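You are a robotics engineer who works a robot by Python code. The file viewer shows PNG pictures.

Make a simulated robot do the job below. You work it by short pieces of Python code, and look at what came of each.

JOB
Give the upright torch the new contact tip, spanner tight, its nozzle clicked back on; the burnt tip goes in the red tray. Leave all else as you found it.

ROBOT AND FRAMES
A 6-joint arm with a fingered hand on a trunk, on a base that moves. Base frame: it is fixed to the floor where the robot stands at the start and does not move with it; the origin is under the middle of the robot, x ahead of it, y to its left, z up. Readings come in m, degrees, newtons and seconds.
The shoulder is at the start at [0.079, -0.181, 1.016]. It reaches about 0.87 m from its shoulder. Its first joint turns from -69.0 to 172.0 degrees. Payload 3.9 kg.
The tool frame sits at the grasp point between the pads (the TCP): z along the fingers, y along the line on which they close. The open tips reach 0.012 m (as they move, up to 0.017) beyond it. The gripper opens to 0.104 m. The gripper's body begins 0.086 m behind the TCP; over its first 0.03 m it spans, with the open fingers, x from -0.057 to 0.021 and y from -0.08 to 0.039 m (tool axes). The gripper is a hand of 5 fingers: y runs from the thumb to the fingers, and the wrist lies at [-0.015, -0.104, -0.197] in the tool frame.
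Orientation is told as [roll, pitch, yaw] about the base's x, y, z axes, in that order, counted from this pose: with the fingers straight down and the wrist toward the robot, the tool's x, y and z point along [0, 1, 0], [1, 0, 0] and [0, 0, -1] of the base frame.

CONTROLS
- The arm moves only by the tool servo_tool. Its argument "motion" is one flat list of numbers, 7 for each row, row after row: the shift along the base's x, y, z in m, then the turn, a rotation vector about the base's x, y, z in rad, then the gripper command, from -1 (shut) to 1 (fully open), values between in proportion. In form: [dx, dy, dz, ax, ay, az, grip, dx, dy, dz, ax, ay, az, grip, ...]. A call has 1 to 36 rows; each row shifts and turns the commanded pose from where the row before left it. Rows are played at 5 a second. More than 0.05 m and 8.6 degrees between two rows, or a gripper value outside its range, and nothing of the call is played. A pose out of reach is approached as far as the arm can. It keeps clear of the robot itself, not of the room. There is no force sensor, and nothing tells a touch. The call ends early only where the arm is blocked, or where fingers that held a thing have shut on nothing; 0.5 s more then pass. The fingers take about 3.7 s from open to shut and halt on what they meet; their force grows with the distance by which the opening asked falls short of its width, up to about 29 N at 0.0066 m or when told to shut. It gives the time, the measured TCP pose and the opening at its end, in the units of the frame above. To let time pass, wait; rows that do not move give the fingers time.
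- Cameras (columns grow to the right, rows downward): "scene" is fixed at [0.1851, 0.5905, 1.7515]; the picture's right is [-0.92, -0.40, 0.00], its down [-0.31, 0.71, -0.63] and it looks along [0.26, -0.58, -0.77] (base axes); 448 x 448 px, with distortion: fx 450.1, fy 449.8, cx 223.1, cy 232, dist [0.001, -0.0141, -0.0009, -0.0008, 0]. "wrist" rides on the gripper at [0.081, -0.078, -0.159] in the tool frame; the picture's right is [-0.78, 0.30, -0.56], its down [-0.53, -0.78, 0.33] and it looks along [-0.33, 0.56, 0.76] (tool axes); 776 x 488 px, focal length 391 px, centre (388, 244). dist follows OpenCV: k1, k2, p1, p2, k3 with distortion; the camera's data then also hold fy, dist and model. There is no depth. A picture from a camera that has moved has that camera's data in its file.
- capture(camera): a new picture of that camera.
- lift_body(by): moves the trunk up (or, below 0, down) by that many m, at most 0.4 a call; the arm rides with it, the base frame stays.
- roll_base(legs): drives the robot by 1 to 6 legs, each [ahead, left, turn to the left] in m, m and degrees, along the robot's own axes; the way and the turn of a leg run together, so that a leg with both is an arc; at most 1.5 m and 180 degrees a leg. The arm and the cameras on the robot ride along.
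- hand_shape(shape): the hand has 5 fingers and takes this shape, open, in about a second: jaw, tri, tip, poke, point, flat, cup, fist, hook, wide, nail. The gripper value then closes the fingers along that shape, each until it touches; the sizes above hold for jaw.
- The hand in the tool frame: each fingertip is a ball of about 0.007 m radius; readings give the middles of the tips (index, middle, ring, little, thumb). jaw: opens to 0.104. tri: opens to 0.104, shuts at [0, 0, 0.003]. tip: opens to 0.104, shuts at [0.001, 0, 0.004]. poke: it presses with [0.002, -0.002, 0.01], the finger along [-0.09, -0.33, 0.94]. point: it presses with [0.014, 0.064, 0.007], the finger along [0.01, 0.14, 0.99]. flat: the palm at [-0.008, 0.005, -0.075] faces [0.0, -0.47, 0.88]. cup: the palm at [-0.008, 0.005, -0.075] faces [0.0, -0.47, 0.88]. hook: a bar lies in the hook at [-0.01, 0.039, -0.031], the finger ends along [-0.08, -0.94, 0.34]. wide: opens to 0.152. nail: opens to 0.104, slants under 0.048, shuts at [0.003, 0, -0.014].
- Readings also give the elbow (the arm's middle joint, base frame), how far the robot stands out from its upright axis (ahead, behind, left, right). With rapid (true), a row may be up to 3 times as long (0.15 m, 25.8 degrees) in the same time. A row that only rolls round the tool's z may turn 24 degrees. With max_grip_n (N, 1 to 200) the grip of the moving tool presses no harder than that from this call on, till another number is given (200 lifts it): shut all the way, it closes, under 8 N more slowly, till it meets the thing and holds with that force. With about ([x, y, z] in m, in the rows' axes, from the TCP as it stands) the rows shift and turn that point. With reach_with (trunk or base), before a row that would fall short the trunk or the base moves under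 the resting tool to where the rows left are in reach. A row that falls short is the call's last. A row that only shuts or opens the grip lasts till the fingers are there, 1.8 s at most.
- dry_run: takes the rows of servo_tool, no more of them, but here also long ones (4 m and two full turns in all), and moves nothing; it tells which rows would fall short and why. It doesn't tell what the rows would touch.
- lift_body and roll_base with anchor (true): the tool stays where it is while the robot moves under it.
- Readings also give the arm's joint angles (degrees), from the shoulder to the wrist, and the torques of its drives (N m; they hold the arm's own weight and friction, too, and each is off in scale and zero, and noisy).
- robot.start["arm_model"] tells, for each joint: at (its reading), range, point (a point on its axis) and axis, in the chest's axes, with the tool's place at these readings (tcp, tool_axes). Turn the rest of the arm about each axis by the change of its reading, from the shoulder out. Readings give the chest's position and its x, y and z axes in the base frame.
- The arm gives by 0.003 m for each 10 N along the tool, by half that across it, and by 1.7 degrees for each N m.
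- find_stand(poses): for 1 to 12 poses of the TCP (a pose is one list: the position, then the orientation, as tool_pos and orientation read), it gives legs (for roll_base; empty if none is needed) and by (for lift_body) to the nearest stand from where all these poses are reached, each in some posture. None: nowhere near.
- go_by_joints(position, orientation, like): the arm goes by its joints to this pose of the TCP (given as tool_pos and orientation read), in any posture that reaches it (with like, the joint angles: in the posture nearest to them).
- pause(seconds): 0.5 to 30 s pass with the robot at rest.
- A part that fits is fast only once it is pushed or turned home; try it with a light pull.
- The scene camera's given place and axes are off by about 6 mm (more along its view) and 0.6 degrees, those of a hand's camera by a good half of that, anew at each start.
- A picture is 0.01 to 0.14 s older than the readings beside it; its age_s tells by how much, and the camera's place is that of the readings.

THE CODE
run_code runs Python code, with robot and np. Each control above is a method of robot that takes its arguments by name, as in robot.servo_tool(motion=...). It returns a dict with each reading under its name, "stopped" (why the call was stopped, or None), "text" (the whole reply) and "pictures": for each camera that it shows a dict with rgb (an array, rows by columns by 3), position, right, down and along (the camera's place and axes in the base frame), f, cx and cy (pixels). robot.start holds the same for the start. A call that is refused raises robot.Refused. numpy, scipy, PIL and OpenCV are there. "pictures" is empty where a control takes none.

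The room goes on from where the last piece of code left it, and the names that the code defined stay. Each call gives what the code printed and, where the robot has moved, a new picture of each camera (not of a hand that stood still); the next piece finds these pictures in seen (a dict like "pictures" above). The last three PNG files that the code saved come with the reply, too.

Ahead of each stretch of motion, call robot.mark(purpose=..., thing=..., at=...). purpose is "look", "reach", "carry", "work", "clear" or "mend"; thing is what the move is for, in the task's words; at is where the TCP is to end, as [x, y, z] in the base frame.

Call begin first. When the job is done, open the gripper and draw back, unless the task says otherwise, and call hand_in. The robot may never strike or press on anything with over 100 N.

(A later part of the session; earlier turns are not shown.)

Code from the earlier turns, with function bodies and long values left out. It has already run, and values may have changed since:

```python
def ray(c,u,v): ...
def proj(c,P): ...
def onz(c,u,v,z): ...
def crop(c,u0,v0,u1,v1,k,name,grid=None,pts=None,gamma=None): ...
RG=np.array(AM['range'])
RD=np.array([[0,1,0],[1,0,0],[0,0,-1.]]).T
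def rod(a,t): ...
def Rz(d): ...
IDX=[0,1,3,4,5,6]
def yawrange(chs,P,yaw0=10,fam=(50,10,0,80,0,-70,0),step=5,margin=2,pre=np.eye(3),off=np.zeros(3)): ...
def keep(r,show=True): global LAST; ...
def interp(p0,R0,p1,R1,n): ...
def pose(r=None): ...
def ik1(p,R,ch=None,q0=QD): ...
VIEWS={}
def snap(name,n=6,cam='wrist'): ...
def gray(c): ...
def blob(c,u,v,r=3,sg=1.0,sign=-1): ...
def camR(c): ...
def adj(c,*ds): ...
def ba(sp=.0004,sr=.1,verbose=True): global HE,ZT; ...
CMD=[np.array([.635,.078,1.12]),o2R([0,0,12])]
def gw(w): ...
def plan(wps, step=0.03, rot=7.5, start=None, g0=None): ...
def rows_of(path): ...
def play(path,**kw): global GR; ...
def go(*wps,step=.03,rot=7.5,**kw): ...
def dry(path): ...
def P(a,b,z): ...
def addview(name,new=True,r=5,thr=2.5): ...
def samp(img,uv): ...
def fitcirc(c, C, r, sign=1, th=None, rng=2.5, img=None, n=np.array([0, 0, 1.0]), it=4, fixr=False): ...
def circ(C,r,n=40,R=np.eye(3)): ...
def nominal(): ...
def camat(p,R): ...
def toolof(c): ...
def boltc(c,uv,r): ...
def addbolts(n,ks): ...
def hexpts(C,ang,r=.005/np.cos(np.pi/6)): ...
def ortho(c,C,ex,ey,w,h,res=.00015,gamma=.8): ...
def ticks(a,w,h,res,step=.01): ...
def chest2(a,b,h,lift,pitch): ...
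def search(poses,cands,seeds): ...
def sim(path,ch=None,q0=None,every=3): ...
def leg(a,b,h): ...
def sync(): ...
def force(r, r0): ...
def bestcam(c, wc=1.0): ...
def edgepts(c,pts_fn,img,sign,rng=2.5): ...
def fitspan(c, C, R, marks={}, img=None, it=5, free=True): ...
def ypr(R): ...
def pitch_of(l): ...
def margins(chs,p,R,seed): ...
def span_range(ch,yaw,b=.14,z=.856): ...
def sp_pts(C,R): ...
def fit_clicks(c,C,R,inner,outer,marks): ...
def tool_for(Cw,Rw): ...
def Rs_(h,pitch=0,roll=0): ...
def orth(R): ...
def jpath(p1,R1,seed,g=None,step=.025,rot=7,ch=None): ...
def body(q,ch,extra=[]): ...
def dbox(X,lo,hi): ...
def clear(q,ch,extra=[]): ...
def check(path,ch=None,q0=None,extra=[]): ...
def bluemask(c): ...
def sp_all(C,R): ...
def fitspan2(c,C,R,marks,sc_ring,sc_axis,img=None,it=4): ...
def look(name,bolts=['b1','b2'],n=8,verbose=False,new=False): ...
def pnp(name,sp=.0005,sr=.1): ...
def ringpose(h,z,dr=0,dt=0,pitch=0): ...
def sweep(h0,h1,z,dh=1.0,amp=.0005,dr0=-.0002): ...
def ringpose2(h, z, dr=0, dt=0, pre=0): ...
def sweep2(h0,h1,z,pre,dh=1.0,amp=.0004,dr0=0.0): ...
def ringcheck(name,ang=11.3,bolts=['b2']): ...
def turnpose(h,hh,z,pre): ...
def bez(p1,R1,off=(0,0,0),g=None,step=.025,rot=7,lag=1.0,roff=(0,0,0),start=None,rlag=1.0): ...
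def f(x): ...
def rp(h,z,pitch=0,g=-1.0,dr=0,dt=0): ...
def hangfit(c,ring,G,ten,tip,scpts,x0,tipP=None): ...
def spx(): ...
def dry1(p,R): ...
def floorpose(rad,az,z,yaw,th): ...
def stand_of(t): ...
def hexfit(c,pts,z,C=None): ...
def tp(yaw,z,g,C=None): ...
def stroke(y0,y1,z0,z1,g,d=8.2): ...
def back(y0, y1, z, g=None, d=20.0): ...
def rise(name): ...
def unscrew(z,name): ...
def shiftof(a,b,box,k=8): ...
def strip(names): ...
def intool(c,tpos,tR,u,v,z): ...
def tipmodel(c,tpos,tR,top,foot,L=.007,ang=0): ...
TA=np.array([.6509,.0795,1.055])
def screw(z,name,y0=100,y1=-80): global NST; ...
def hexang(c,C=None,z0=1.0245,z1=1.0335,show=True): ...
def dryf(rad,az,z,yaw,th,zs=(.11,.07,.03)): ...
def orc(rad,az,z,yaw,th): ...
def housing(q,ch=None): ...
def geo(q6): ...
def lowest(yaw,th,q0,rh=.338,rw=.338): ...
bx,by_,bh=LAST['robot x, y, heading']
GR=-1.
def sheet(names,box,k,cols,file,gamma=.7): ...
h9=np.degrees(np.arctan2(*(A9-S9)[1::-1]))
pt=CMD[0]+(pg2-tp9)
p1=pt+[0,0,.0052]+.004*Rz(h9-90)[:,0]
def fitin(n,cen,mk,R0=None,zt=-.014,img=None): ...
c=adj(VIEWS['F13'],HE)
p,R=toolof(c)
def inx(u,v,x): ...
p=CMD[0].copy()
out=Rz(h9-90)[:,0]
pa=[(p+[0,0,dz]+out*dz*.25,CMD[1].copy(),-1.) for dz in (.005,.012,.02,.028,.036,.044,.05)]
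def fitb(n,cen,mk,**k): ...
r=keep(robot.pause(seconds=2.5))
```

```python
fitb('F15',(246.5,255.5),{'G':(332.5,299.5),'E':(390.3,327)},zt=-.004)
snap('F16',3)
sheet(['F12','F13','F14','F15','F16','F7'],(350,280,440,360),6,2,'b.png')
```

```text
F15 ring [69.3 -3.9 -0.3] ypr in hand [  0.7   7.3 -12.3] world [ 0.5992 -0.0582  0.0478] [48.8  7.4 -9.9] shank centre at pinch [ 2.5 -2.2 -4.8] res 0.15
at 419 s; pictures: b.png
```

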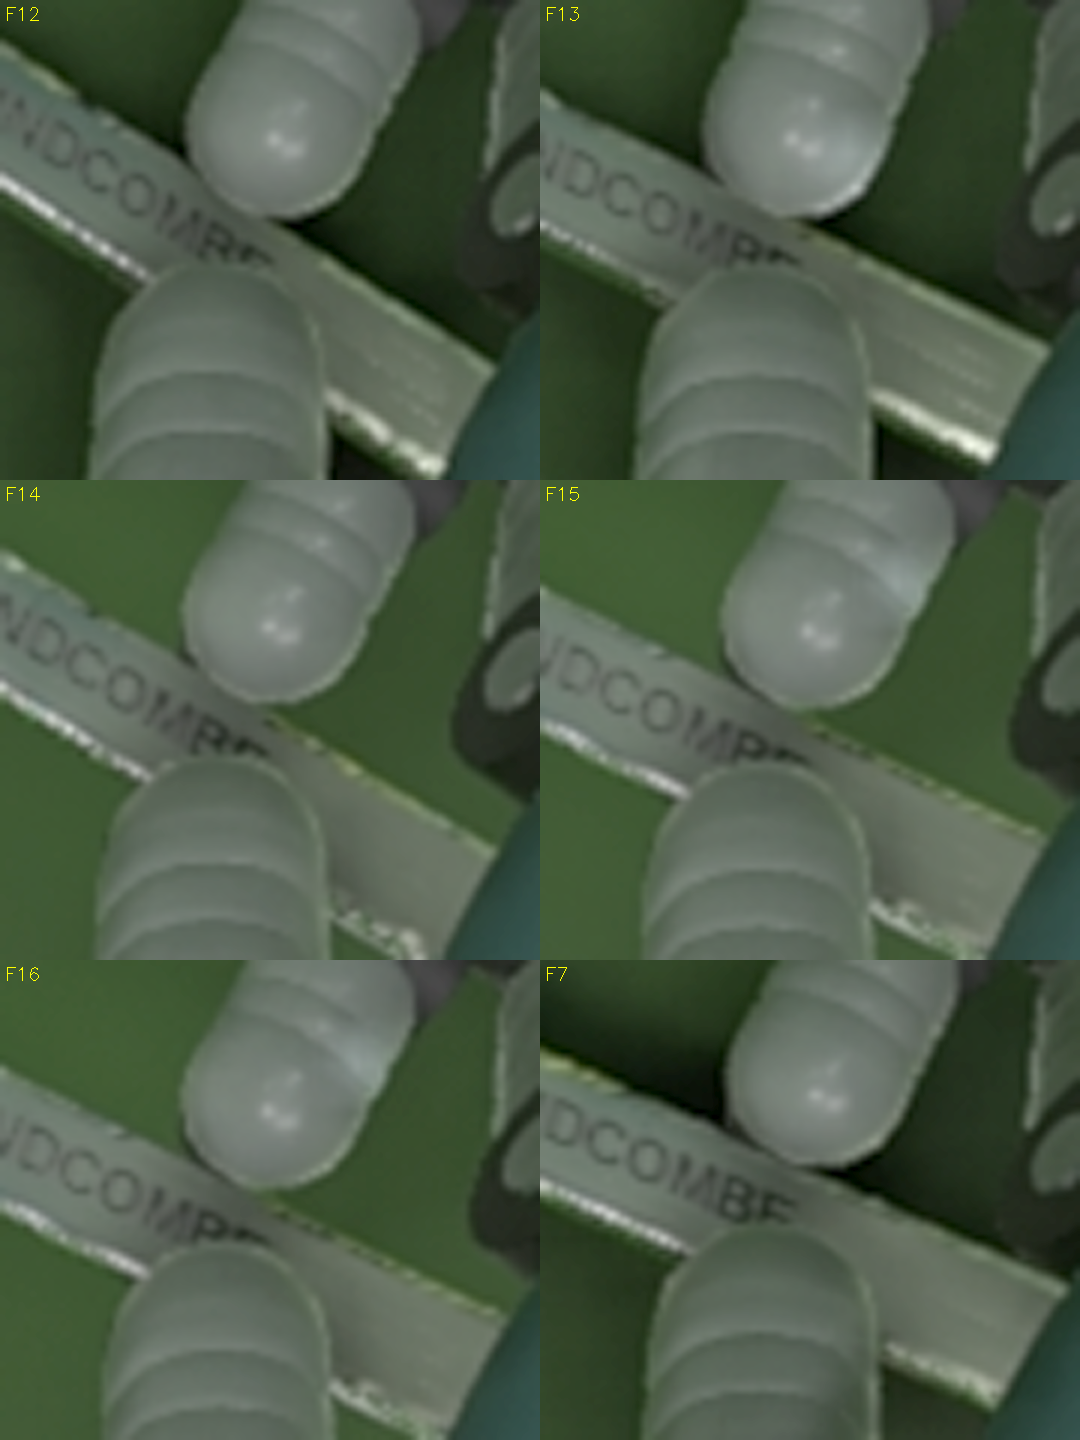

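```python
pl=p1+[0,0,.004]+out*.002
pa=plan([(pl,None,-1.,.012)])
r=play(pa);print(r['fingertips'][0],r['fingertips'][4],r['joint torques']);snap('F17',6)
crop(VIEWS['F17'],190,200,470,420,4,'a.png',grid=10,gamma=.7)
```

```text
stopped: None | t 419.8 pos [0.5469, -0.1069, 0.0005] ori [-0.1, 2.5, -42.1] w 0.0024 q [26.1, 10.8, 0.0, 31.6, 120.3, 24.7, -56.7]
   off cmd mm [-0.  -0.7 -1.1] deg [-0.07  0.07  0.28]
[0.0038, 0.0061, -0.0126] [0.0018, -0.0133, -0.0143] [1.33, 4.19, -0.06, 2.08, -0.08, 0.45, -0.04]
at 420 s; pictures: scene, wrist, a.png
```

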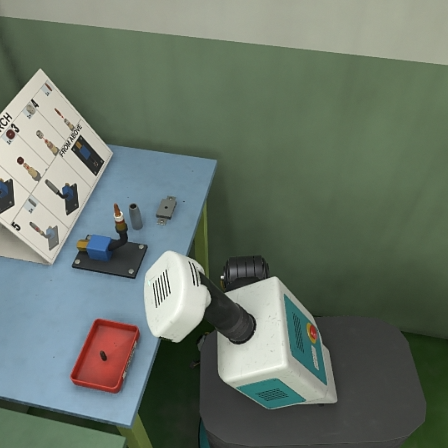

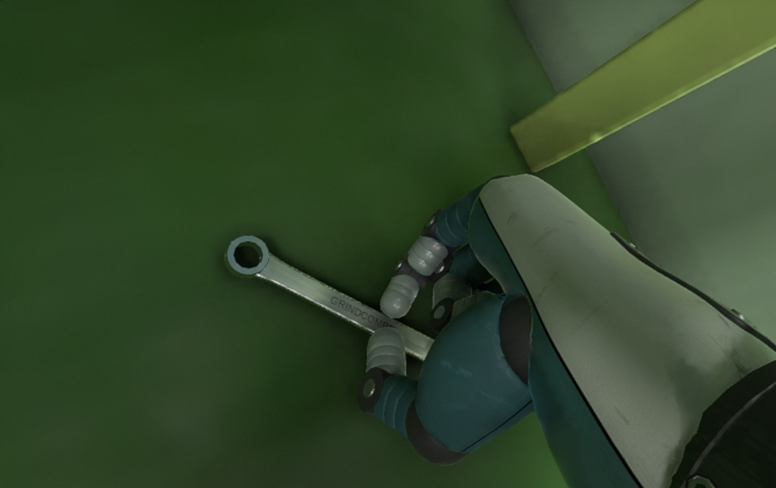

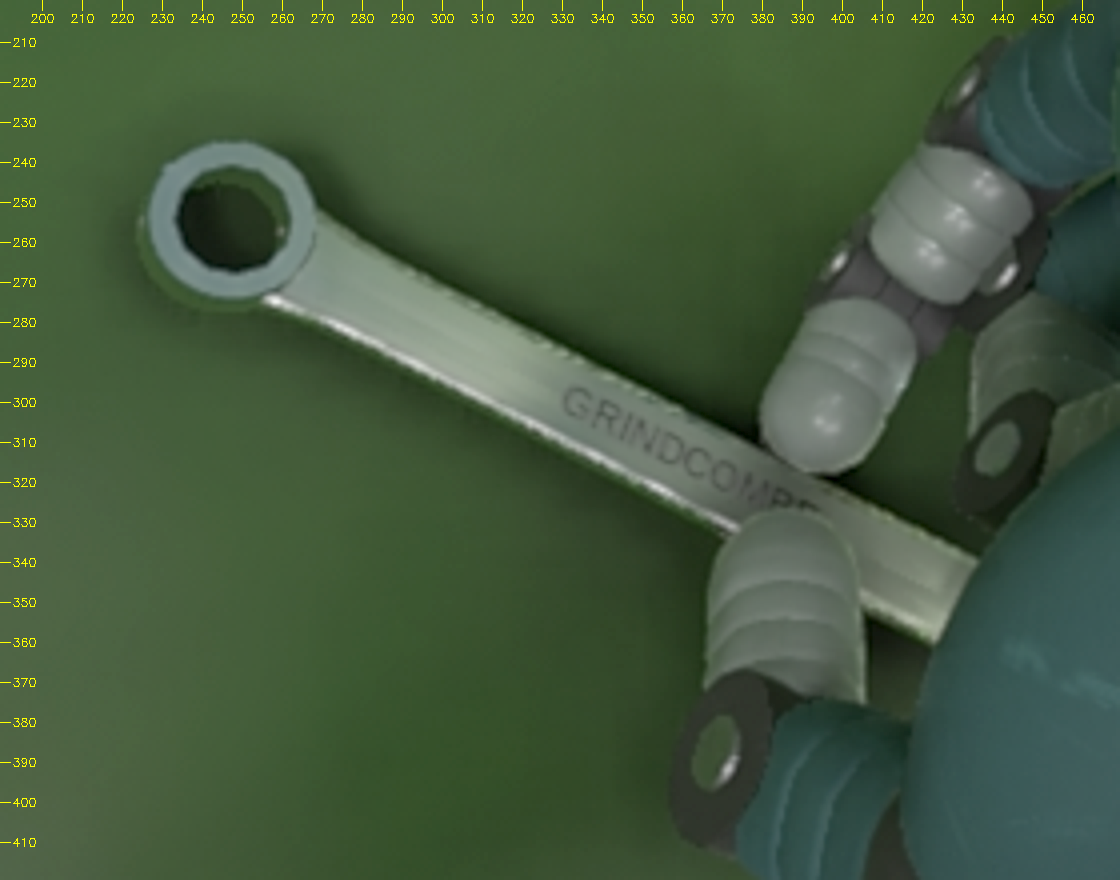

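```python
def fitg(n,cen,mk,**k): return fitin(n,cen,mk,img=VIEWS[n]['flt']@[.3,.59,.11],**k)
fitg('F11',(257.8,238),{'G':(339.3,293),'E':(393.5,327)});fitg('F12',(257.5,235),{'G':(338,290.3),'E':(392,324.5)})
fitg('F13',(246.4,251),{'G':(333.5,297.5),'E':(390.5,326)})
fitg('F14',(254.3,241.5),{'G':(335.3,293.5),'E':(390.7,326.5)},zt=-.004)
fitg('F15',(246.5,255.5),{'G':(332.5,299.5),'E':(390.3,327)},zt=-.004)
fitg('F17',(247.5,254.3),{'G':(333.7,300.3),'E':(390.8,328.3)},zt=-.004)
fitg('W23',(245.2,249.5),{'G':(333,295),'E':(390.5,322)});
```

```text
F11 ring [ 70.1   0.  -11.5] ypr in hand [-3.1  1.5 -9.1] world [ 0.5932 -0.0496  0.0071] [45.2  1.4 -3.1] shank centre at pinch [ 2.9 -3.  -9.1] res 0.15
F12 ring [ 70.6   1.9 -10.2] ypr in hand [-3.3  1.7  0.2] world [ 0.5961 -0.0525  0.0077] [44.6  2.   2.8] shank centre at pinch [ 2.9 -2.  -8.1] res 0.12
F13 ring [70.9 -6.5 -9.5] ypr in hand [ 2.7  1.9 -1.2] world [ 0.5893 -0.0468  0.0072] [50.6  2.   1.4] shank centre at pinch [ 2.9 -3.2 -7.6] res 0.13
F14 ring [69.7  2.2 -2.2] ypr in hand [-4.   6.7 -5.6] world [ 0.6043 -0.0622  0.0497] [44.1  7.  -3.2] shank centre at pinch [ 2.5 -2.1 -5.9] res 0.18
F15 ring [69.3 -3.9 -0.4] ypr in hand [  0.7   7.3 -12.6] world [ 0.5992 -0.0582  0.0479] [ 48.8   7.4 -10.2] shank centre at pinch [ 2.5 -2.2 -4.8] res 0.15
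F17 ring [69.5 -5.7 -5.5] ypr in hand [  1.5   3.8 -11.7] world [ 0.5903 -0.0498  0.0069] [49.5  3.8 -9. ] shank centre at pinch [ 2.8 -3.1 -5.8] res 0.14
W23 ring [71.5 -4.4 -5.6] ypr in hand [  1.7   5.  -18.6] world [0.9861 0.3341 0.8617] [ 17.7   5.2 -18.7] shank centre at pinch [ 2.7 -1.1 -7.7] res 0.19
at 420 s; pictures: none, as the robot has not moved
```

```python
r=go((CMD[0]+[0,0,.01]+out*.002,None,-1.,.006));snap('F18',4)
r=keep(robot.pause(seconds=4));snap('F19',4);print(r['fingertips'][0],r['fingertips'][4])
r=keep(robot.pause(seconds=4));snap('F20',4);print(r['fingertips'][0],r['fingertips'][4])
sheet(['F15','F18','F19','F20'],(210,200,470,400),2,2,'a.png')
sheet(['F15','F18','F19','F20'],(350,280,440,360),6,2,'b.png')
```

```text
stopped: None | t 420.7 pos [0.5469, -0.1066, 0.0123] ori [-0.2, 2.7, -42.1] w 0.0021 q [20.9, 12.2, 0.0, 41.5, 130.8, 27.3, -66.4]
   off cmd mm [-1.5  1.   0.7] deg [-0.01  0.28  0.28]
stopped: None | t 424.7 pos [0.5471, -0.1066, 0.0123] ori [-0.1, 2.7, -42.1] w 0.0021 q [20.9, 12.2, 0.0, 41.5, 130.7, 27.3, -66.4]
[0.0047, 0.0072, -0.0121] [0.0031, -0.0122, -0.0154]
stopped: None | t 428.7 pos [0.5471, -0.1066, 0.0123] ori [-0.1, 2.7, -42.1] w 0.0026 q [20.9, 12.2, 0.0, 41.5, 130.7, 27.3, -66.4]
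[0.0028, 0.0074, -0.0119] [0.0031, -0.0122, -0.0154]
at 429 s; pictures: scene, wrist, a.png, b.png
```

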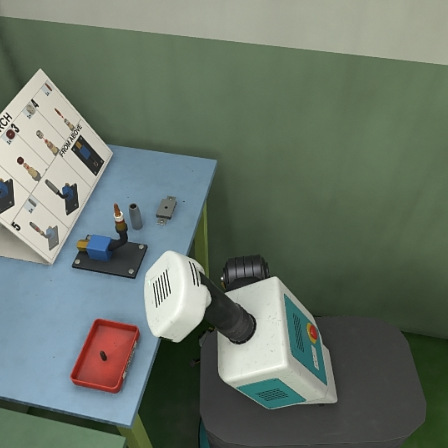

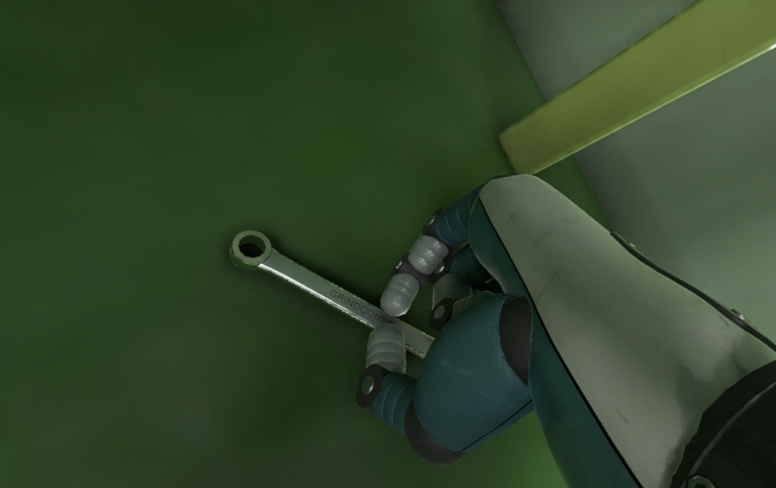

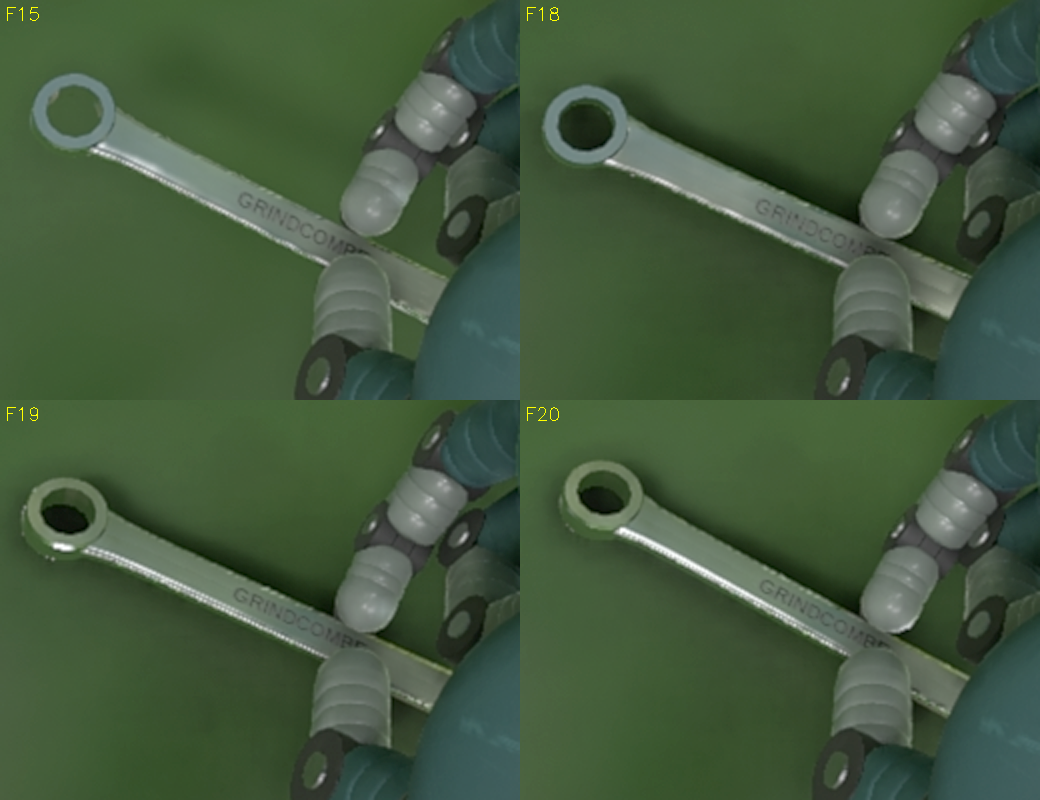

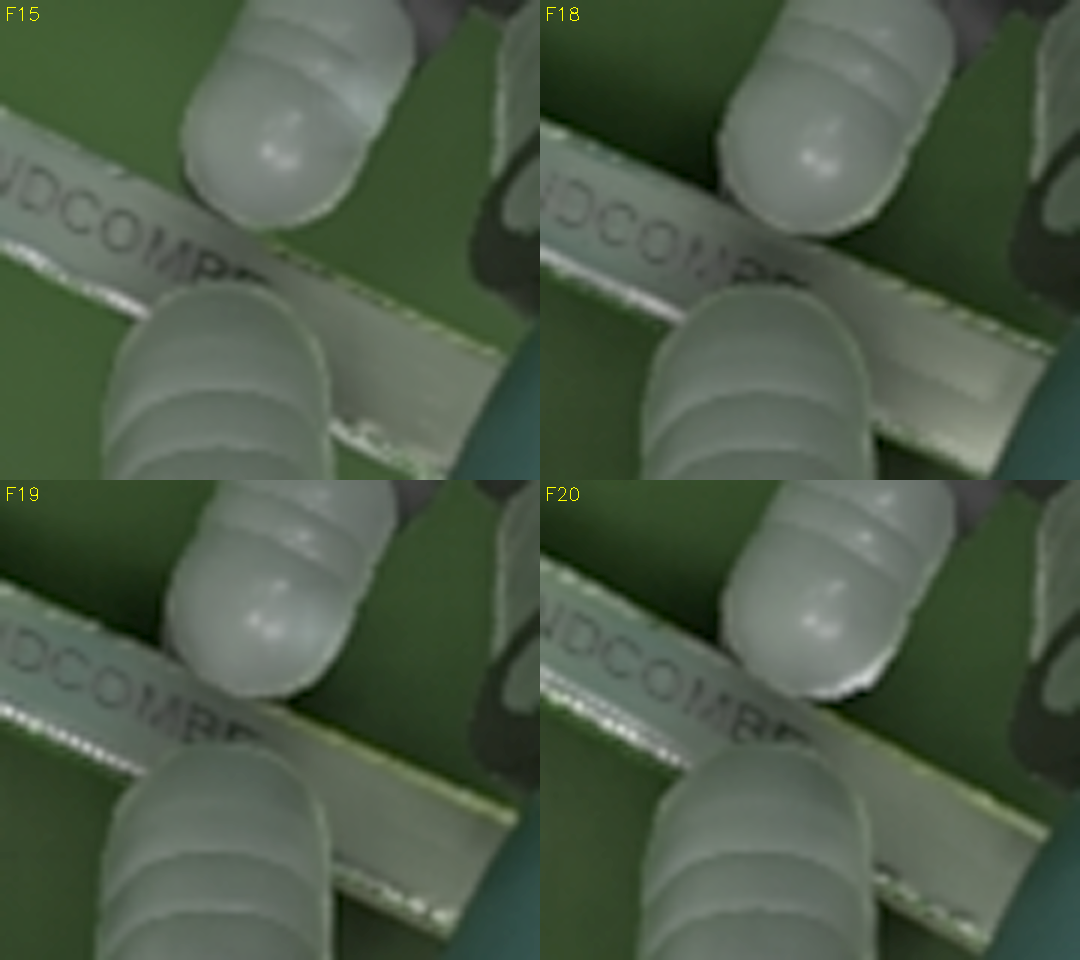

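```python
Rg5=Rz(h9-90)@rod([0,1,0],np.radians(5))@RD
p5=pt+[0,0,.0012]
pa=plan([(p5+[0,0,.007]+out*.002,Rg5,-1.,.007),(p5,None,-1.,.0035)]);dry(pa)
r=play(pa);print(r['fingertips'][0],r['fingertips'][4],r['joint torques']);snap('F21',3)
if not r['stopped']:
    r=play([(CMD[0].copy(),CMD[1].copy(),-1.)]*5,max_grip_n=25);print(r['fingertips'][0],r['fingertips'][4],r['joint torques'])
snap('F22',3)
sheet(['F21','F22'],(210,200,470,400),2,2,'a.png')
sheet(['F21','F22'],(350,280,440,360),6,2,'b.png')
```

```text
every row is in reach
fingertips at the last pose, as now bent (base frame): [[0.552, -0.106, 0.005], [0.54, -0.11, 0.053], [0.527, -0.122, 0.059], [0.519, -0.13, 0.065], [0.537, -0.092, 0.01]]
stopped: None | t 430.1 pos [0.5455, -0.1021, -0.0056] ori [0.1, 5.0, -42.1] w 0.0039 q [32.2, 10.1, 0.0, 19.8, 111.4, 20.7, -47.5]
   off cmd mm [3.  0.1 0.8] deg [ 0.07 -0.07  0.26]
[0.0038, 0.0073, -0.0122] [0.0031, -0.0148, -0.0142] [2.41, 2.9, -0.07, 0.37, -0.12, 0.26, -0.04]
stopped: None | t 431.2 pos [0.5455, -0.1021, -0.0056] ori [0.2, 5.0, -42.2] w 0.004 q [32.3, 10.1, 0.0, 19.7, 111.4, 20.7, -47.5]
   off cmd mm [3.  0.1 0.8] deg [ 0.15 -0.13  0.16]
[0.0039, 0.0072, -0.0144] [0.0031, -0.0148, -0.0142] [2.13, 3.13, -0.09, 0.75, -0.04, 0.08, -0.05]
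at 431 s; pictures: scene, wrist, a.png, b.png
```

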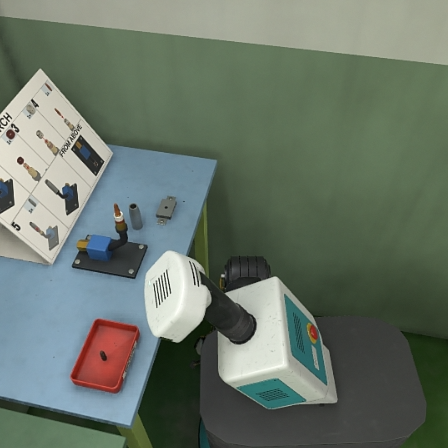

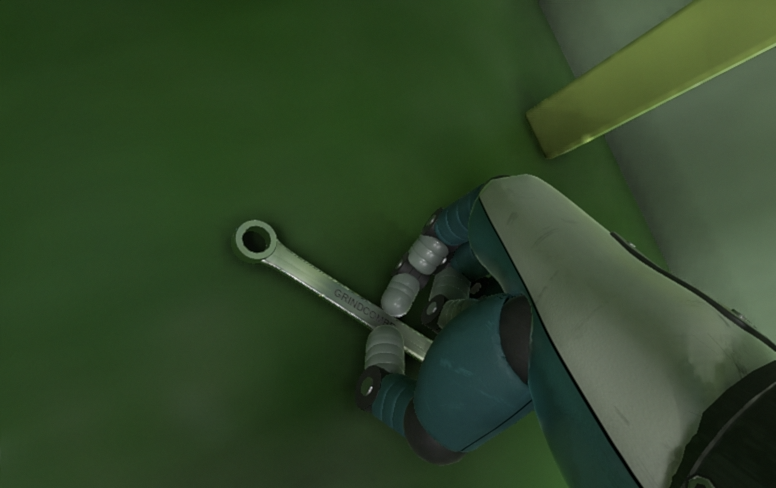

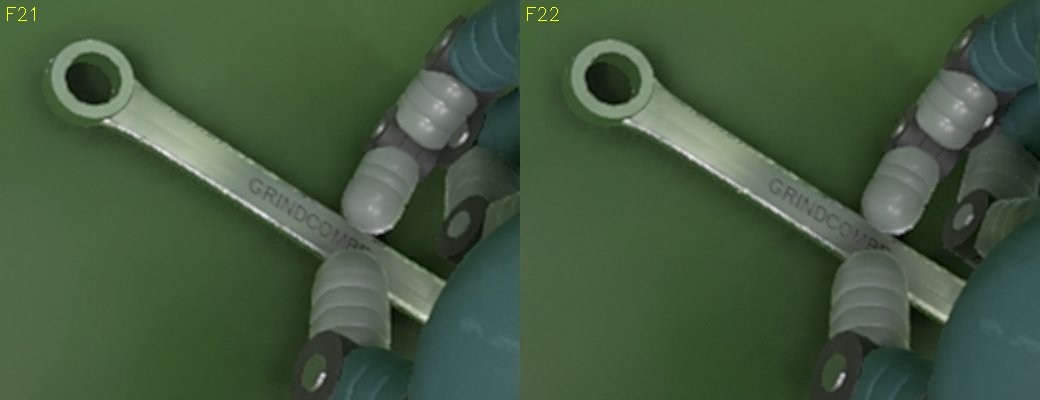

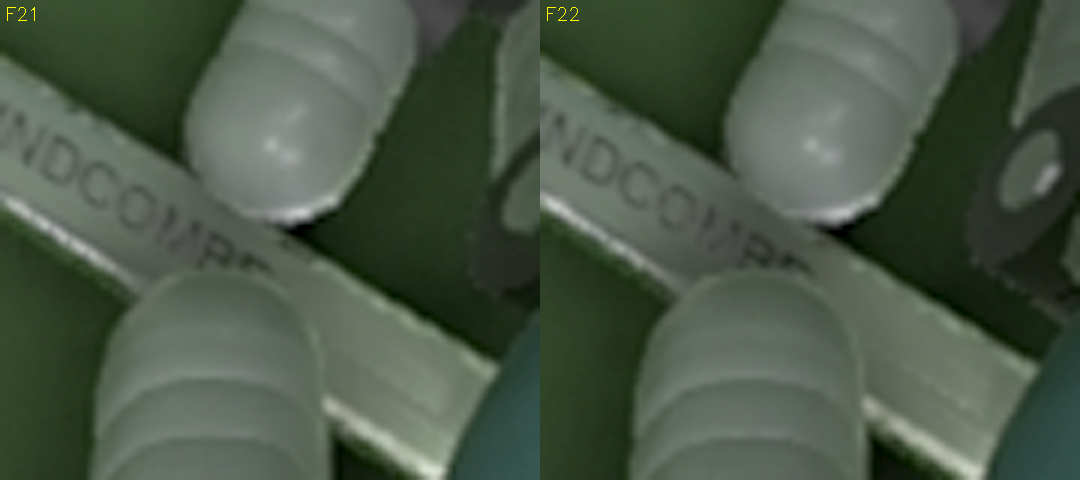

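```python
pa=[(CMD[0]+[0,0,.0012],CMD[1].copy(),-1.)]+[(CMD[0]+[0,0,.0025],CMD[1].copy(),-1.)]*5
r=play(pa);print(r['fingertips'],r['joint torques'])
snap('F23',3)
sheet(['F22','F23'],(210,200,470,400),2,2,'a.png')
sheet(['F22','F23'],(350,280,440,360),6,2,'b.png')
```

```text
stopped: None | t 433.0 pos [0.5432, -0.1028, -0.0052] ori [0.1, 5.1, -42.2] w 0.003 q [28.3, 11.0, 0.0, 27.2, 121.1, 21.9, -56.8]
   off cmd mm [ 0.7 -0.6 -1.3] deg [0.14 0.01 0.16]
[[0.0033, 0.0068, -0.0131], [-0.0089, -0.0041, -0.052], [-0.0242, -0.006, -0.0587], [-0.0358, -0.0079, -0.0649], [0.0024, -0.0137, -0.015]] [2.37, 4.82, -0.11, 1.61, -0.2, 0.26, 0.03]
at 433 s; pictures: scene, wrist, a.png, b.png
```

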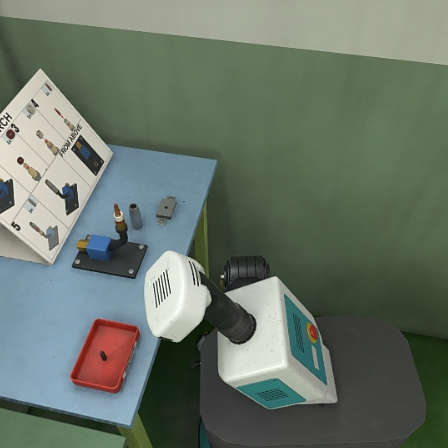

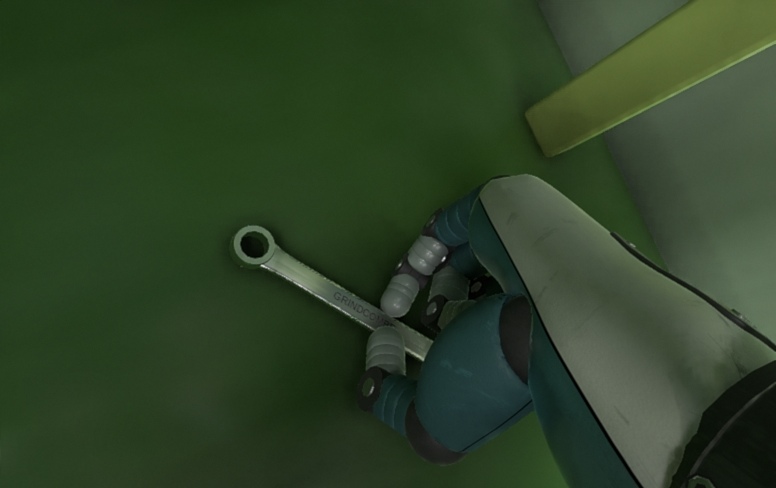

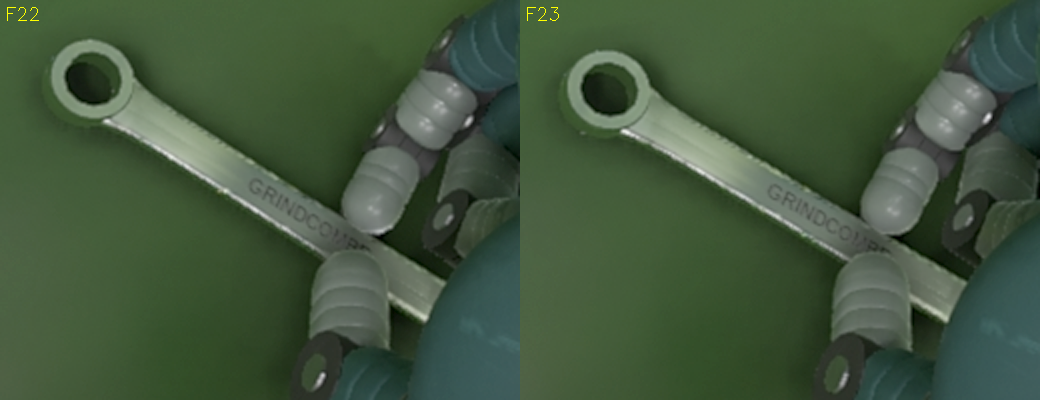

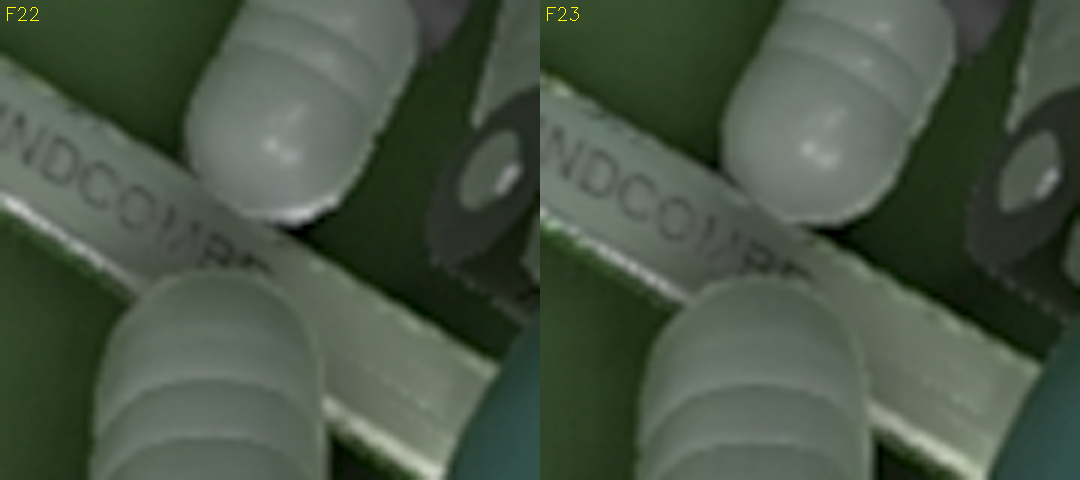

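```python
p=CMD[0].copy()
pa=[(p+[0,0,dz]+out*dz*.2,CMD[1].copy(),-1.) for dz in (.003,.007,.012,.018,.024)]
r=play(pa);print(r['fingertips']);snap('F24',4)
r=keep(robot.pause(seconds=3));snap('F25',4);print(r['fingertips'])
sheet(['F23','F24','F25'],(210,200,470,400),2,2,'a.png')
sheet(['F24','F25'],(350,280,440,360),6,2,'b.png')
```

```text
stopped: None | t 434.5 pos [0.5472, -0.1064, 0.0209] ori [0.0, 5.1, -42.2] w 0.0023 q [17.2, 14.1, 0.0, 48.0, 142.6, 28.0, -76.3]
   off cmd mm [ 1.2 -1.   0.8] deg [0.07 0.07 0.17]
[[0.005, 0.0058, -0.0142], [-0.0095, -0.0041, -0.0533], [-0.0248, -0.006, -0.061], [-0.0365, -0.0074, -0.0665], [0.0021, -0.014, -0.0133]]
stopped: None | t 437.5 pos [0.5473, -0.1062, 0.0208] ori [0.1, 5.2, -42.2] w 0.0017 q [17.2, 14.1, 0.0, 48.0, 142.6, 27.9, -76.2]
[[0.005, 0.0049, -0.0132], [-0.0092, -0.0031, -0.0592], [-0.0249, -0.0045, -0.0665], [-0.037, -0.0057, -0.0707], [0.0027, -0.0104, -0.017]]
at 437 s; pictures: scene, wrist, a.png, b.png
```

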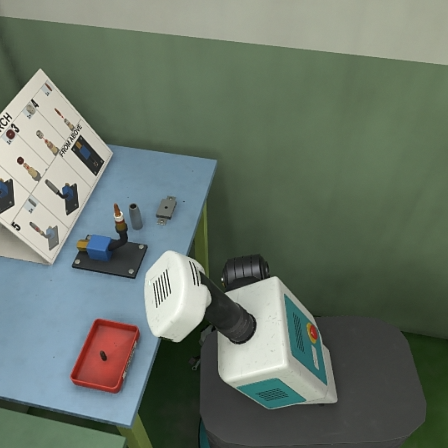

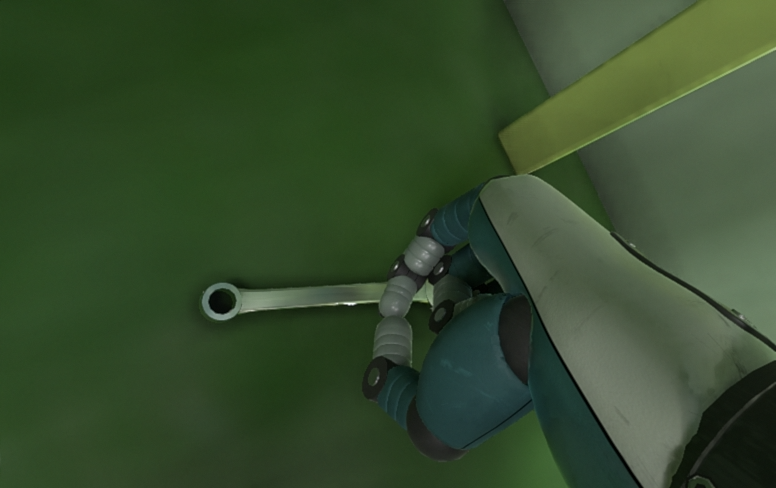

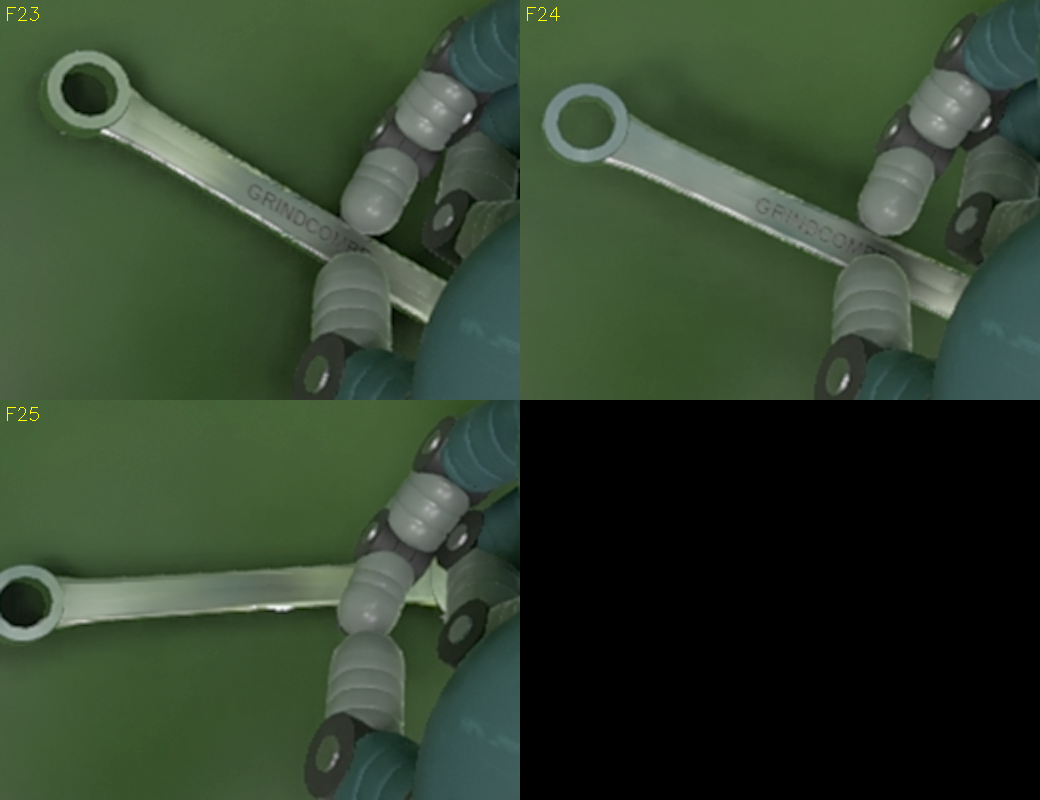

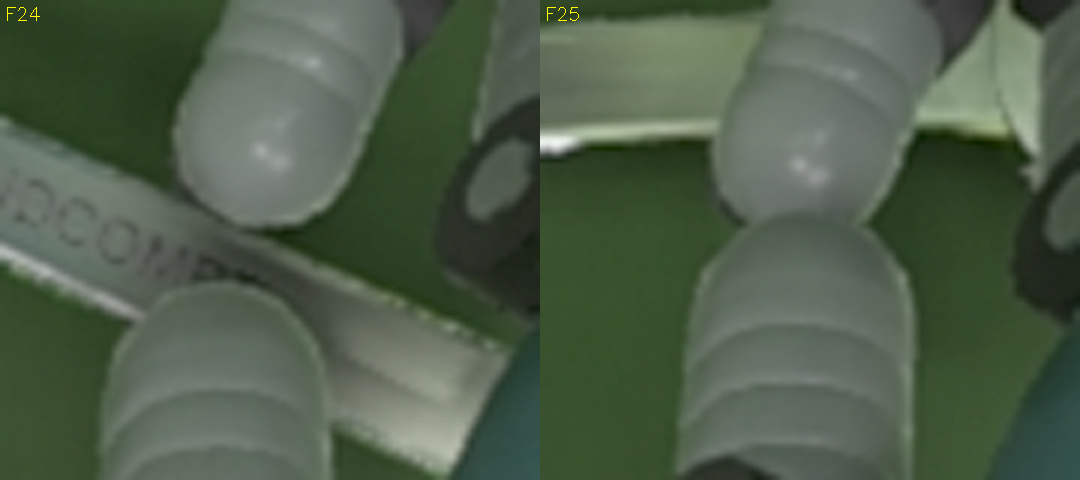

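```python
c=adj(VIEWS['F25'],HE);tpn,tRn=toolof(c)
crop(VIEWS['F25'],190,250,460,350,4,'a.png',grid=10,gamma=.7)
o=fitspan(c,onz(c,220.5,301.5,.0072),Rs_(78));print(o[0],ypr(o[1]),o[2:])
A9=onz(c,*proj(c,o[0]),.007);S9=onz(c,375,292.5,.0045);h9=np.degrees(np.arctan2(*(A9-S9)[1::-1]));print(A9,S9,h9)
Pn=A9-.0655*Rz(h9)[:,0];Pn[2]=.007
for th in (2,4,6,8):
    Rg=Rz(h9-90)@rod([0,1,0],np.radians(th))@RD
    pg2=Pn-Rg@[.003,-.001,-.0142];pt=CMD[0]+(pg2-tpn)
    w=pt+Rg@[-.015,-.104,-.197]
    print(th,pt,round(np.hypot(w[0]-bx,w[1]-by_),4),round(np.degrees(np.arctan2(w[1]-by_,w[0]-bx))-bh),robot.dry_run(motion=rows_of([(pt+[0,0,dz],Rg,GR) for dz in (.02,.008,.004,.002,.001,0,-.001,-.002,-.003,-.004,-.006)]))['text'].split('\n')[0][:130])
```

```text
[ 0.5758 -0.0403  0.0074] [78.2 -2.7 -4.1] (np.float64(0.17), np.float64(7.497609534814206e-05))
[ 0.5758 -0.0404  0.007 ] [ 0.5626 -0.1165  0.0045] 80.14221948328468
2 [ 0.5638 -0.1089 -0.0085] 0.3667 -60 would fall short: row 2, 3, 4, 5, 6, 7, 8, 9, 10, 11 (row 2: the arm is stretched; short by 0.009 m and 0.0 degrees; no clear post
4 [ 0.5633 -0.1088 -0.0085] 0.3726 -59 would fall short: row 2, 3, 4, 5, 6, 7, 8, 9, 10, 11 (row 2: the arm is stretched; short by 0.009 m and 0.0 degrees; no clear post
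6 [ 0.5628 -0.1087 -0.0085] 0.3787 -59 would fall short: row 2, 3, 4, 5, 6, 7, 8, 9, 10, 11 (row 2: the arm is stretched; short by 0.008 m and 0.0 degrees; no clear post
8 [ 0.5623 -0.1086 -0.0085] 0.3849 -58 would fall short: row 2, 3, 4, 5, 6, 7, 8, 9, 10, 11 (row 2: the arm is stretched; short by 0.009 m and 0.0 degrees; no clear post
at 437 s; pictures: scene, wrist, a.png
```

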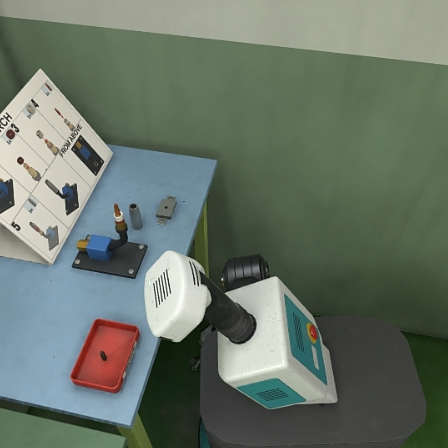

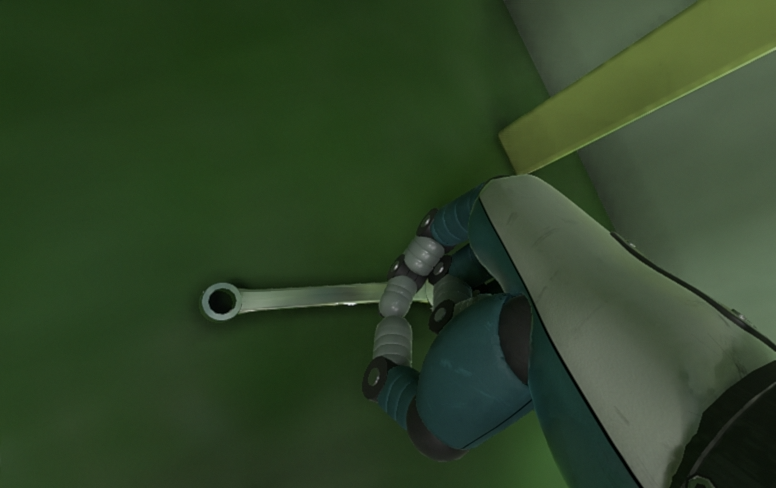

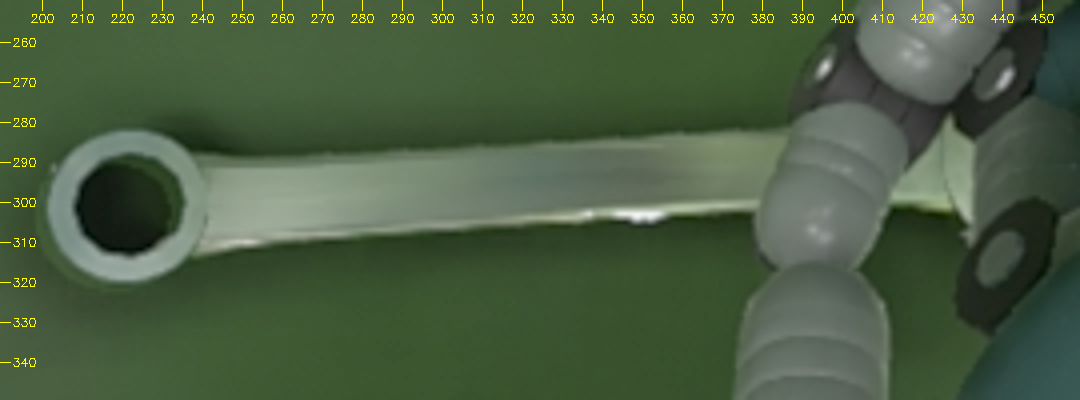

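```python
for yaw in (-25,-35,-50,-65):
    for th in (4,6):
        s=lowest(yaw,th,[30,12,15,100,20,-50],rw=.342);print(yaw,th,s[:3],s[3]['w'],s[3]['h'])
def hangtool(h,z=1.075,pitch=-6):
    Rsp=Rs_(h,0,0);R=Rsp@rod([0,1,0],np.radians(pitch))@np.diag([1,-1,-1.])
    return np.array([TA[0],TA[1],z])-R@[.068,-.003,-.004],R
for st in ((.03,.2,24),(.05,.1,24),(.08,.05,24),(.05,.05,35),(.1,0,35)):
    for lift in (-.038,-.15):
        ch=chest2(*st,lift,pitch_of(lift))
        print(st,lift,ik1(*hangtool(40),ch=ch,q0=[35,15,0,80,150,100,-110]),ik1(*hangtool(40),ch=ch,q0=[35,15,0,80,-30,-100,70]))
```

```text
-25 4 (True, np.float64(5.9), array([ 32. ,   4.1,   0. ,  26. ,  71.8,  10.1, -48.4])) (0.344, -46, 0.203) (0.369, -37, 0.228)
-25 6 (True, np.float64(2.2), array([ 32. ,   5. ,   0. ,  25.6,  77.9,   8.1, -53.8])) (0.344, -47, 0.202) (0.373, -39, 0.228)
-35 4 (True, np.float64(4.7), array([ 32. ,   5.9,   0. ,  23.8,  78.9,  13. , -45.7])) (0.344, -49, 0.202) (0.373, -41, 0.226)
-35 6 (True, np.float64(1.4), array([ 32.1,   6.6,   0. ,  23.3,  83.5,  11.2, -49.8])) (0.344, -49, 0.201) (0.376, -42, 0.226)
-50 4 (True, np.float64(4.3), array([ 32.2,   8.1,   0. ,  21.5,  93.4,  17. , -45.7])) (0.344, -51, 0.201) (0.382, -45, 0.225)
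-50 6 (True, np.float64(1.4), array([ 32.3,   8.6,   0. ,  20.9,  97.1,  15.1, -49. ])) (0.344, -52, 0.201) (0.385, -45, 0.225)
-65 4 (True, np.float64(5.0), array([ 32.6,   9.7,   0. ,  19.8, 108.2,  21.1, -46.3])) (0.344, -52, 0.202) (0.391, -47, 0.226)
-65 6 (True, np.float64(2.3), array([ 32.7,  10.1,   0. ,  19.2, 111.6,  19.3, -49.3])) (0.344, -52, 0.202) (0.393, -47, 0.226)
(0.03, 0.2, 24) -0.038 (array([  32.9,   39.6,    0. ,  106.3,  163. ,  114. , -117.9]), np.float64(0.5318)) (array([  32.7,   15.7,    0. ,  100.1,  -19.9, -112.4,   58.5]), np.float64(0.0))
(0.03, 0.2, 24) -0.15 (array([  52.5,   40.2,    0. ,  110.2,  163. ,  114. , -132.2]), np.float64(0.6773)) (array([  51.2,   16.5,    0. ,  102.5,  -24. , -114. ,   47.2]), np.float64(0.2929))
(0.05, 0.1, 24) -0.038 (array([  33.5,   19.1,    0. ,  113.3,  161.2,  114. , -126. ]), np.float64(0.276)) (array([  33.9,   -3.4,    0. ,  100.7,  -40.3, -112.1,   54.3]), np.float64(0.0002))
(0.05, 0.1, 24) -0.15 (array([  52.7,   14.5,    0. ,  120.7,  142.8,  114. , -148.6]), np.float64(0.673)) (array([  52.4,   -3.1,    0. ,  102.8,  -46.3, -114. ,   41.6]), np.float64(0.2628))
(0.08, 0.05, 24) -0.038 (array([  30.8,    5.3,    0. ,  121.2,  143. ,  114. , -135.4]), np.float64(0.319)) (array([  31.6,  -14.5,    0. ,  103.5,  -52. , -110.6,   51.9]), np.float64(0.0))
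(0.08, 0.05, 24) -0.15 (array([  50. ,   -2.8,    0. ,  127. ,  117.6,  114. , -162.3]), np.float64(0.5592)) (array([  50.8,  -14.3,    0. ,  105.4,  -58.9, -114. ,   38.5]), np.float64(0.2229))
(0.05, 0.05, 35) -0.038 (array([  30.7,   28.6,    0. ,  119.3,  163. ,  114. , -116.5]), np.float64(0.5144)) (array([  30.3,    3.6,    0. ,  106.9,  -38.7, -114. ,   60.4]), np.float64(0.1423))
(0.05, 0.05, 35) -0.15 (array([  51.3,   16.1,    0. ,  128. ,  125.8,  114. , -156.6]), np.float64(0.8346)) (array([  50.8,    3.8,    0. ,  108.4,  -48.3, -114. ,   43.7]), np.float64(0.4394))
(0.1, 0, 35) -0.038 (array([  27.2,    7.8,    0. ,  131.3,  134.2,  114. , -135.9]), np.float64(0.5452)) (array([  27.6,  -10.7,    0. ,  111.5,  -54.7, -114. ,   55. ]), np.float64(0.0901))
(0.1, 0, 35) -0.15 (array([  47.9,   -3.9,    0. ,  135.3,   99.5,  114. , -170.8]), np.float64(0.5968)) (array([  49.2,  -10. ,    0. ,  112.8,  -65.7, -114. ,   37. ]), np.float64(0.3788))
at 437 s; pictures: none, as the robot has not moved
```

```python
def rolltool(h,L=.085,z=1.0255,roll=74):
    # face pinch on the shank at L from the ring; thumb above
    R=Rz(h-90)@rod([0,1,0],np.radians(roll))@RD
    return np.array([TA[0],TA[1],z])-L*Rz(h)[:,0]-R@[.003,-.002,-.013],R
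def mg(q): return float(np.minimum(q-RG[:,0],RG[:,1]-q)[IDX].min())
res=[]
for a_ in (-.06,-.02,.02,.06):
  for b_ in (.0,.07,.14,.2):
    for h_ in (12,24,36):
        ch=chest2(a_,b_,h_,0,0)
        qf,ef=ik1(*hangtool(40,1.068),ch=ch,q0=[35,15,0,80,150,100,-110]);qn,en=ik1(*hangtool(40,1.068),ch=ch,q0=[35,15,0,80,-30,-100,70])
        q1,e1=ik1(*rolltool(44),ch=ch,q0=[15,50,0,105,75,-85,145]);q2,e2=ik1(*rolltool(0),ch=ch,q0=[15,50,0,105,75,-85,145])
        print(a_,b_,h_,'flip',qf.round(0) if ef<.002 else '-','norm',qn.round(0) if en<.002 else '-','r44',q1.round(0) if e1<.002 else '-','r0',round(mg(q2)) if e2<.002 else '-')
```

```text
-0.06 0.0 12 flip [  53.  -13.    0.   65.  139.   96. -120.] norm - r44 - r0 18
-0.06 0.0 24 flip [  47.    1.    0.   78.  146.  104. -119.] norm [ 48. -11.   0.  62. -43. -95.  74.] r44 - r0 16
-0.06 0.0 36 flip [  40.   18.    0.   88.  158.  113. -114.] norm [  41.    3.    0.   75.  -35. -104.   74.] r44 - r0 23
-0.06 0.07 12 flip [  51.   -5.    0.   70.  146.   96. -124.] norm [ 52. -16.   0.  53. -43. -88.  70.] r44 - r0 16
-0.06 0.07 24 flip [  44.   11.    0.   82.  155.  105. -121.] norm [ 45.  -3.   0.  68. -37. -96.  68.] r44 - r0 16
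-0.06 0.07 36 flip - norm [  37.   12.    0.   82.  -26. -105.   71.] r44 - r0 28
-0.06 0.14 12 flip [  50.    4.    0.   71.  154.   95. -127.] norm [ 51.  -8.   0.  57. -37. -87.  64.] r44 - r0 15
-0.06 0.14 24 flip - norm [ 43.   5.   0.  72. -29. -96.  65.] r44 - r0 17
-0.06 0.14 36 flip - norm [  33.   23.    0.   85.  -16. -105.   72.] r44 - r0 32
-0.06 0.2 12 flip [  50.   11.    0.   69.  161.   93. -129.] norm [ 51.  -2.   0.  58. -31. -86.  61.] r44 - r0 16
-0.06 0.2 24 flip - norm [ 42.  13.   0.  73. -22. -95.  63.] r44 - r0 17
-0.06 0.2 36 flip - norm [  29.   32.    0.   86.   -6. -103.   73.] r44 - r0 33
-0.02 0.0 12 flip [  44.  -15.    0.   80.  135.  101. -126.] norm - r44 - r0 12
-0.02 0.0 24 flip [  40.   -0.    0.   91.  144.  110. -123.] norm [ 41. -14.   0.  74. -46. -99.  69.] r44 [  63.   13.    0.   31.   40. -112.   66.] r0 13
-0.02 0.0 36 flip - norm [  36.    1.    0.   86.  -38. -108.   71.] r44 - r0 25
-0.02 0.07 12 flip [  43.   -6.    0.   84.  144.  102. -128.] norm [ 44. -18.   0.  67. -46. -92.  64.] r44 - r0 10
-0.02 0.07 24 flip [  38.   11.    0.   93.  155.  110. -123.] norm [  39.   -5.    0.   80.  -39. -100.   65.] r44 - r0 15
-0.02 0.07 36 flip - norm [  31.   11.    0.   92.  -27. -110.   70.] r44 - r0 34
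-0.02 0.14 12 flip [  43.    4.    0.   85.  154.  101. -129.] norm [ 44. -10.   0.  71. -38. -92.  60.] r44 - r0 10
-0.02 0.14 24 flip - norm [  37.    5.    0.   84.  -30. -101.   63.] r44 - r0 18
-0.02 0.14 36 flip - norm [  26.   24.    0.   96.  -14. -110.   73.] r44 - r0 42
-0.02 0.2 12 flip [  43.   13.    0.   83.  163.   99. -130.] norm [ 44.  -2.   0.  72. -31. -92.  57.] r44 - r0 11
-0.02 0.2 24 flip - norm [  35.   14.    0.   85.  -21. -100.   62.] r44 - r0 19
-0.02 0.2 36 flip - norm [  21.   36.    0.   98.   -1. -108.   78.] r44 - r0 47
0.02 0.0 12 flip [  37.  -19.    0.   93.  131.  103. -131.] norm - r44 [  62.    1.    0.   34.   34. -114.   66.] r0 7
0.02 0.0 24 flip [  34.   -2.    0.  102.  141.  113. -127.] norm [  35.  -17.    0.   84.  -50. -101.   65.] r44 - r0 11
0.02 0.0 36 flip - norm [  30.   -2.    0.   95.  -41. -111.   68.] r44 - r0 26
0.02 0.07 12 flip [  36.   -7.    0.   96.  142.  106. -132.] norm [ 38. -20.   0.  79. -49. -95.  59.] r44 - r0 6
0.02 0.07 24 flip - norm [  33.   -7.    0.   90.  -42. -104.   61.] r44 - r0 16
0.02 0.07 36 flip - norm [  26.   10.    0.  102.  -29. -114.   69.] r44 - r0 29
0.02 0.14 12 flip [  37.    5.    0.   96.  155.  107. -131.] norm [ 38. -11.   0.  83. -40. -96.  56.] r44 - r0 8
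0.02 0.14 24 flip - norm [  31.    4.    0.   94.  -30. -105.   61.] r44 - r0 21
0.02 0.14 36 flip - norm - r44 - r0 37
0.02 0.2 12 flip - norm [ 38.  -2.   0.  84. -32. -96.  54.] r44 - r0 9
0.02 0.2 24 flip - norm [  29.   15.    0.   96.  -20. -106.   62.] r44 - r0 25
0.02 0.2 36 flip - norm [  12.   41.    0.  110.    5. -112.   85.] r44 - r0 -
0.06 0.0 12 flip - norm - r44 - r0 2
0.06 0.0 24 flip - norm [  30.  -20.    0.   93.  -55. -102.   61.] r44 - r0 9
0.06 0.0 36 flip - norm [  26.   -5.    0.  103.  -46. -113.   65.] r44 [  22.   40.    0.   91.   81. -112.   99.] r0 21
0.06 0.07 12 flip [  30.   -9.    0.  107.  140.  109. -137.] norm - r44 - r0 4
0.06 0.07 24 flip - norm [  28.   -9.    0.  100.  -45. -106.   58.] r44 - r0 18
0.06 0.07 36 flip - norm - r44 [  18.   50.    0.   87.   89. -109.   92.] r0 23
0.06 0.14 12 flip [  31.    6.    0.  107.  155.  111. -133.] norm [ 32. -13.   0.  93. -43. -99.  52.] r44 - r0 7
0.06 0.14 24 flip - norm [  26.    4.    0.  104.  -32. -109.   59.] r44 - r0 28
0.06 0.14 36 flip - norm - r44 [  16.   58.    0.   79.   93. -109.   82.] r0 -
0.06 0.2 12 flip - norm [  32.   -3.    0.   94.  -33. -100.   51.] r44 - r0 10
0.06 0.2 24 flip - norm [  23.   16.    0.  106.  -19. -110.   62.] r44 - r0 35
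0.06 0.2 36 flip - norm [   2.   50.    0.  120.   14. -114.   97.] r44 [  18.   60.    0.   68.   92. -111.   72.] r0 -
at 437 s; pictures: none, as the robot has not moved
```

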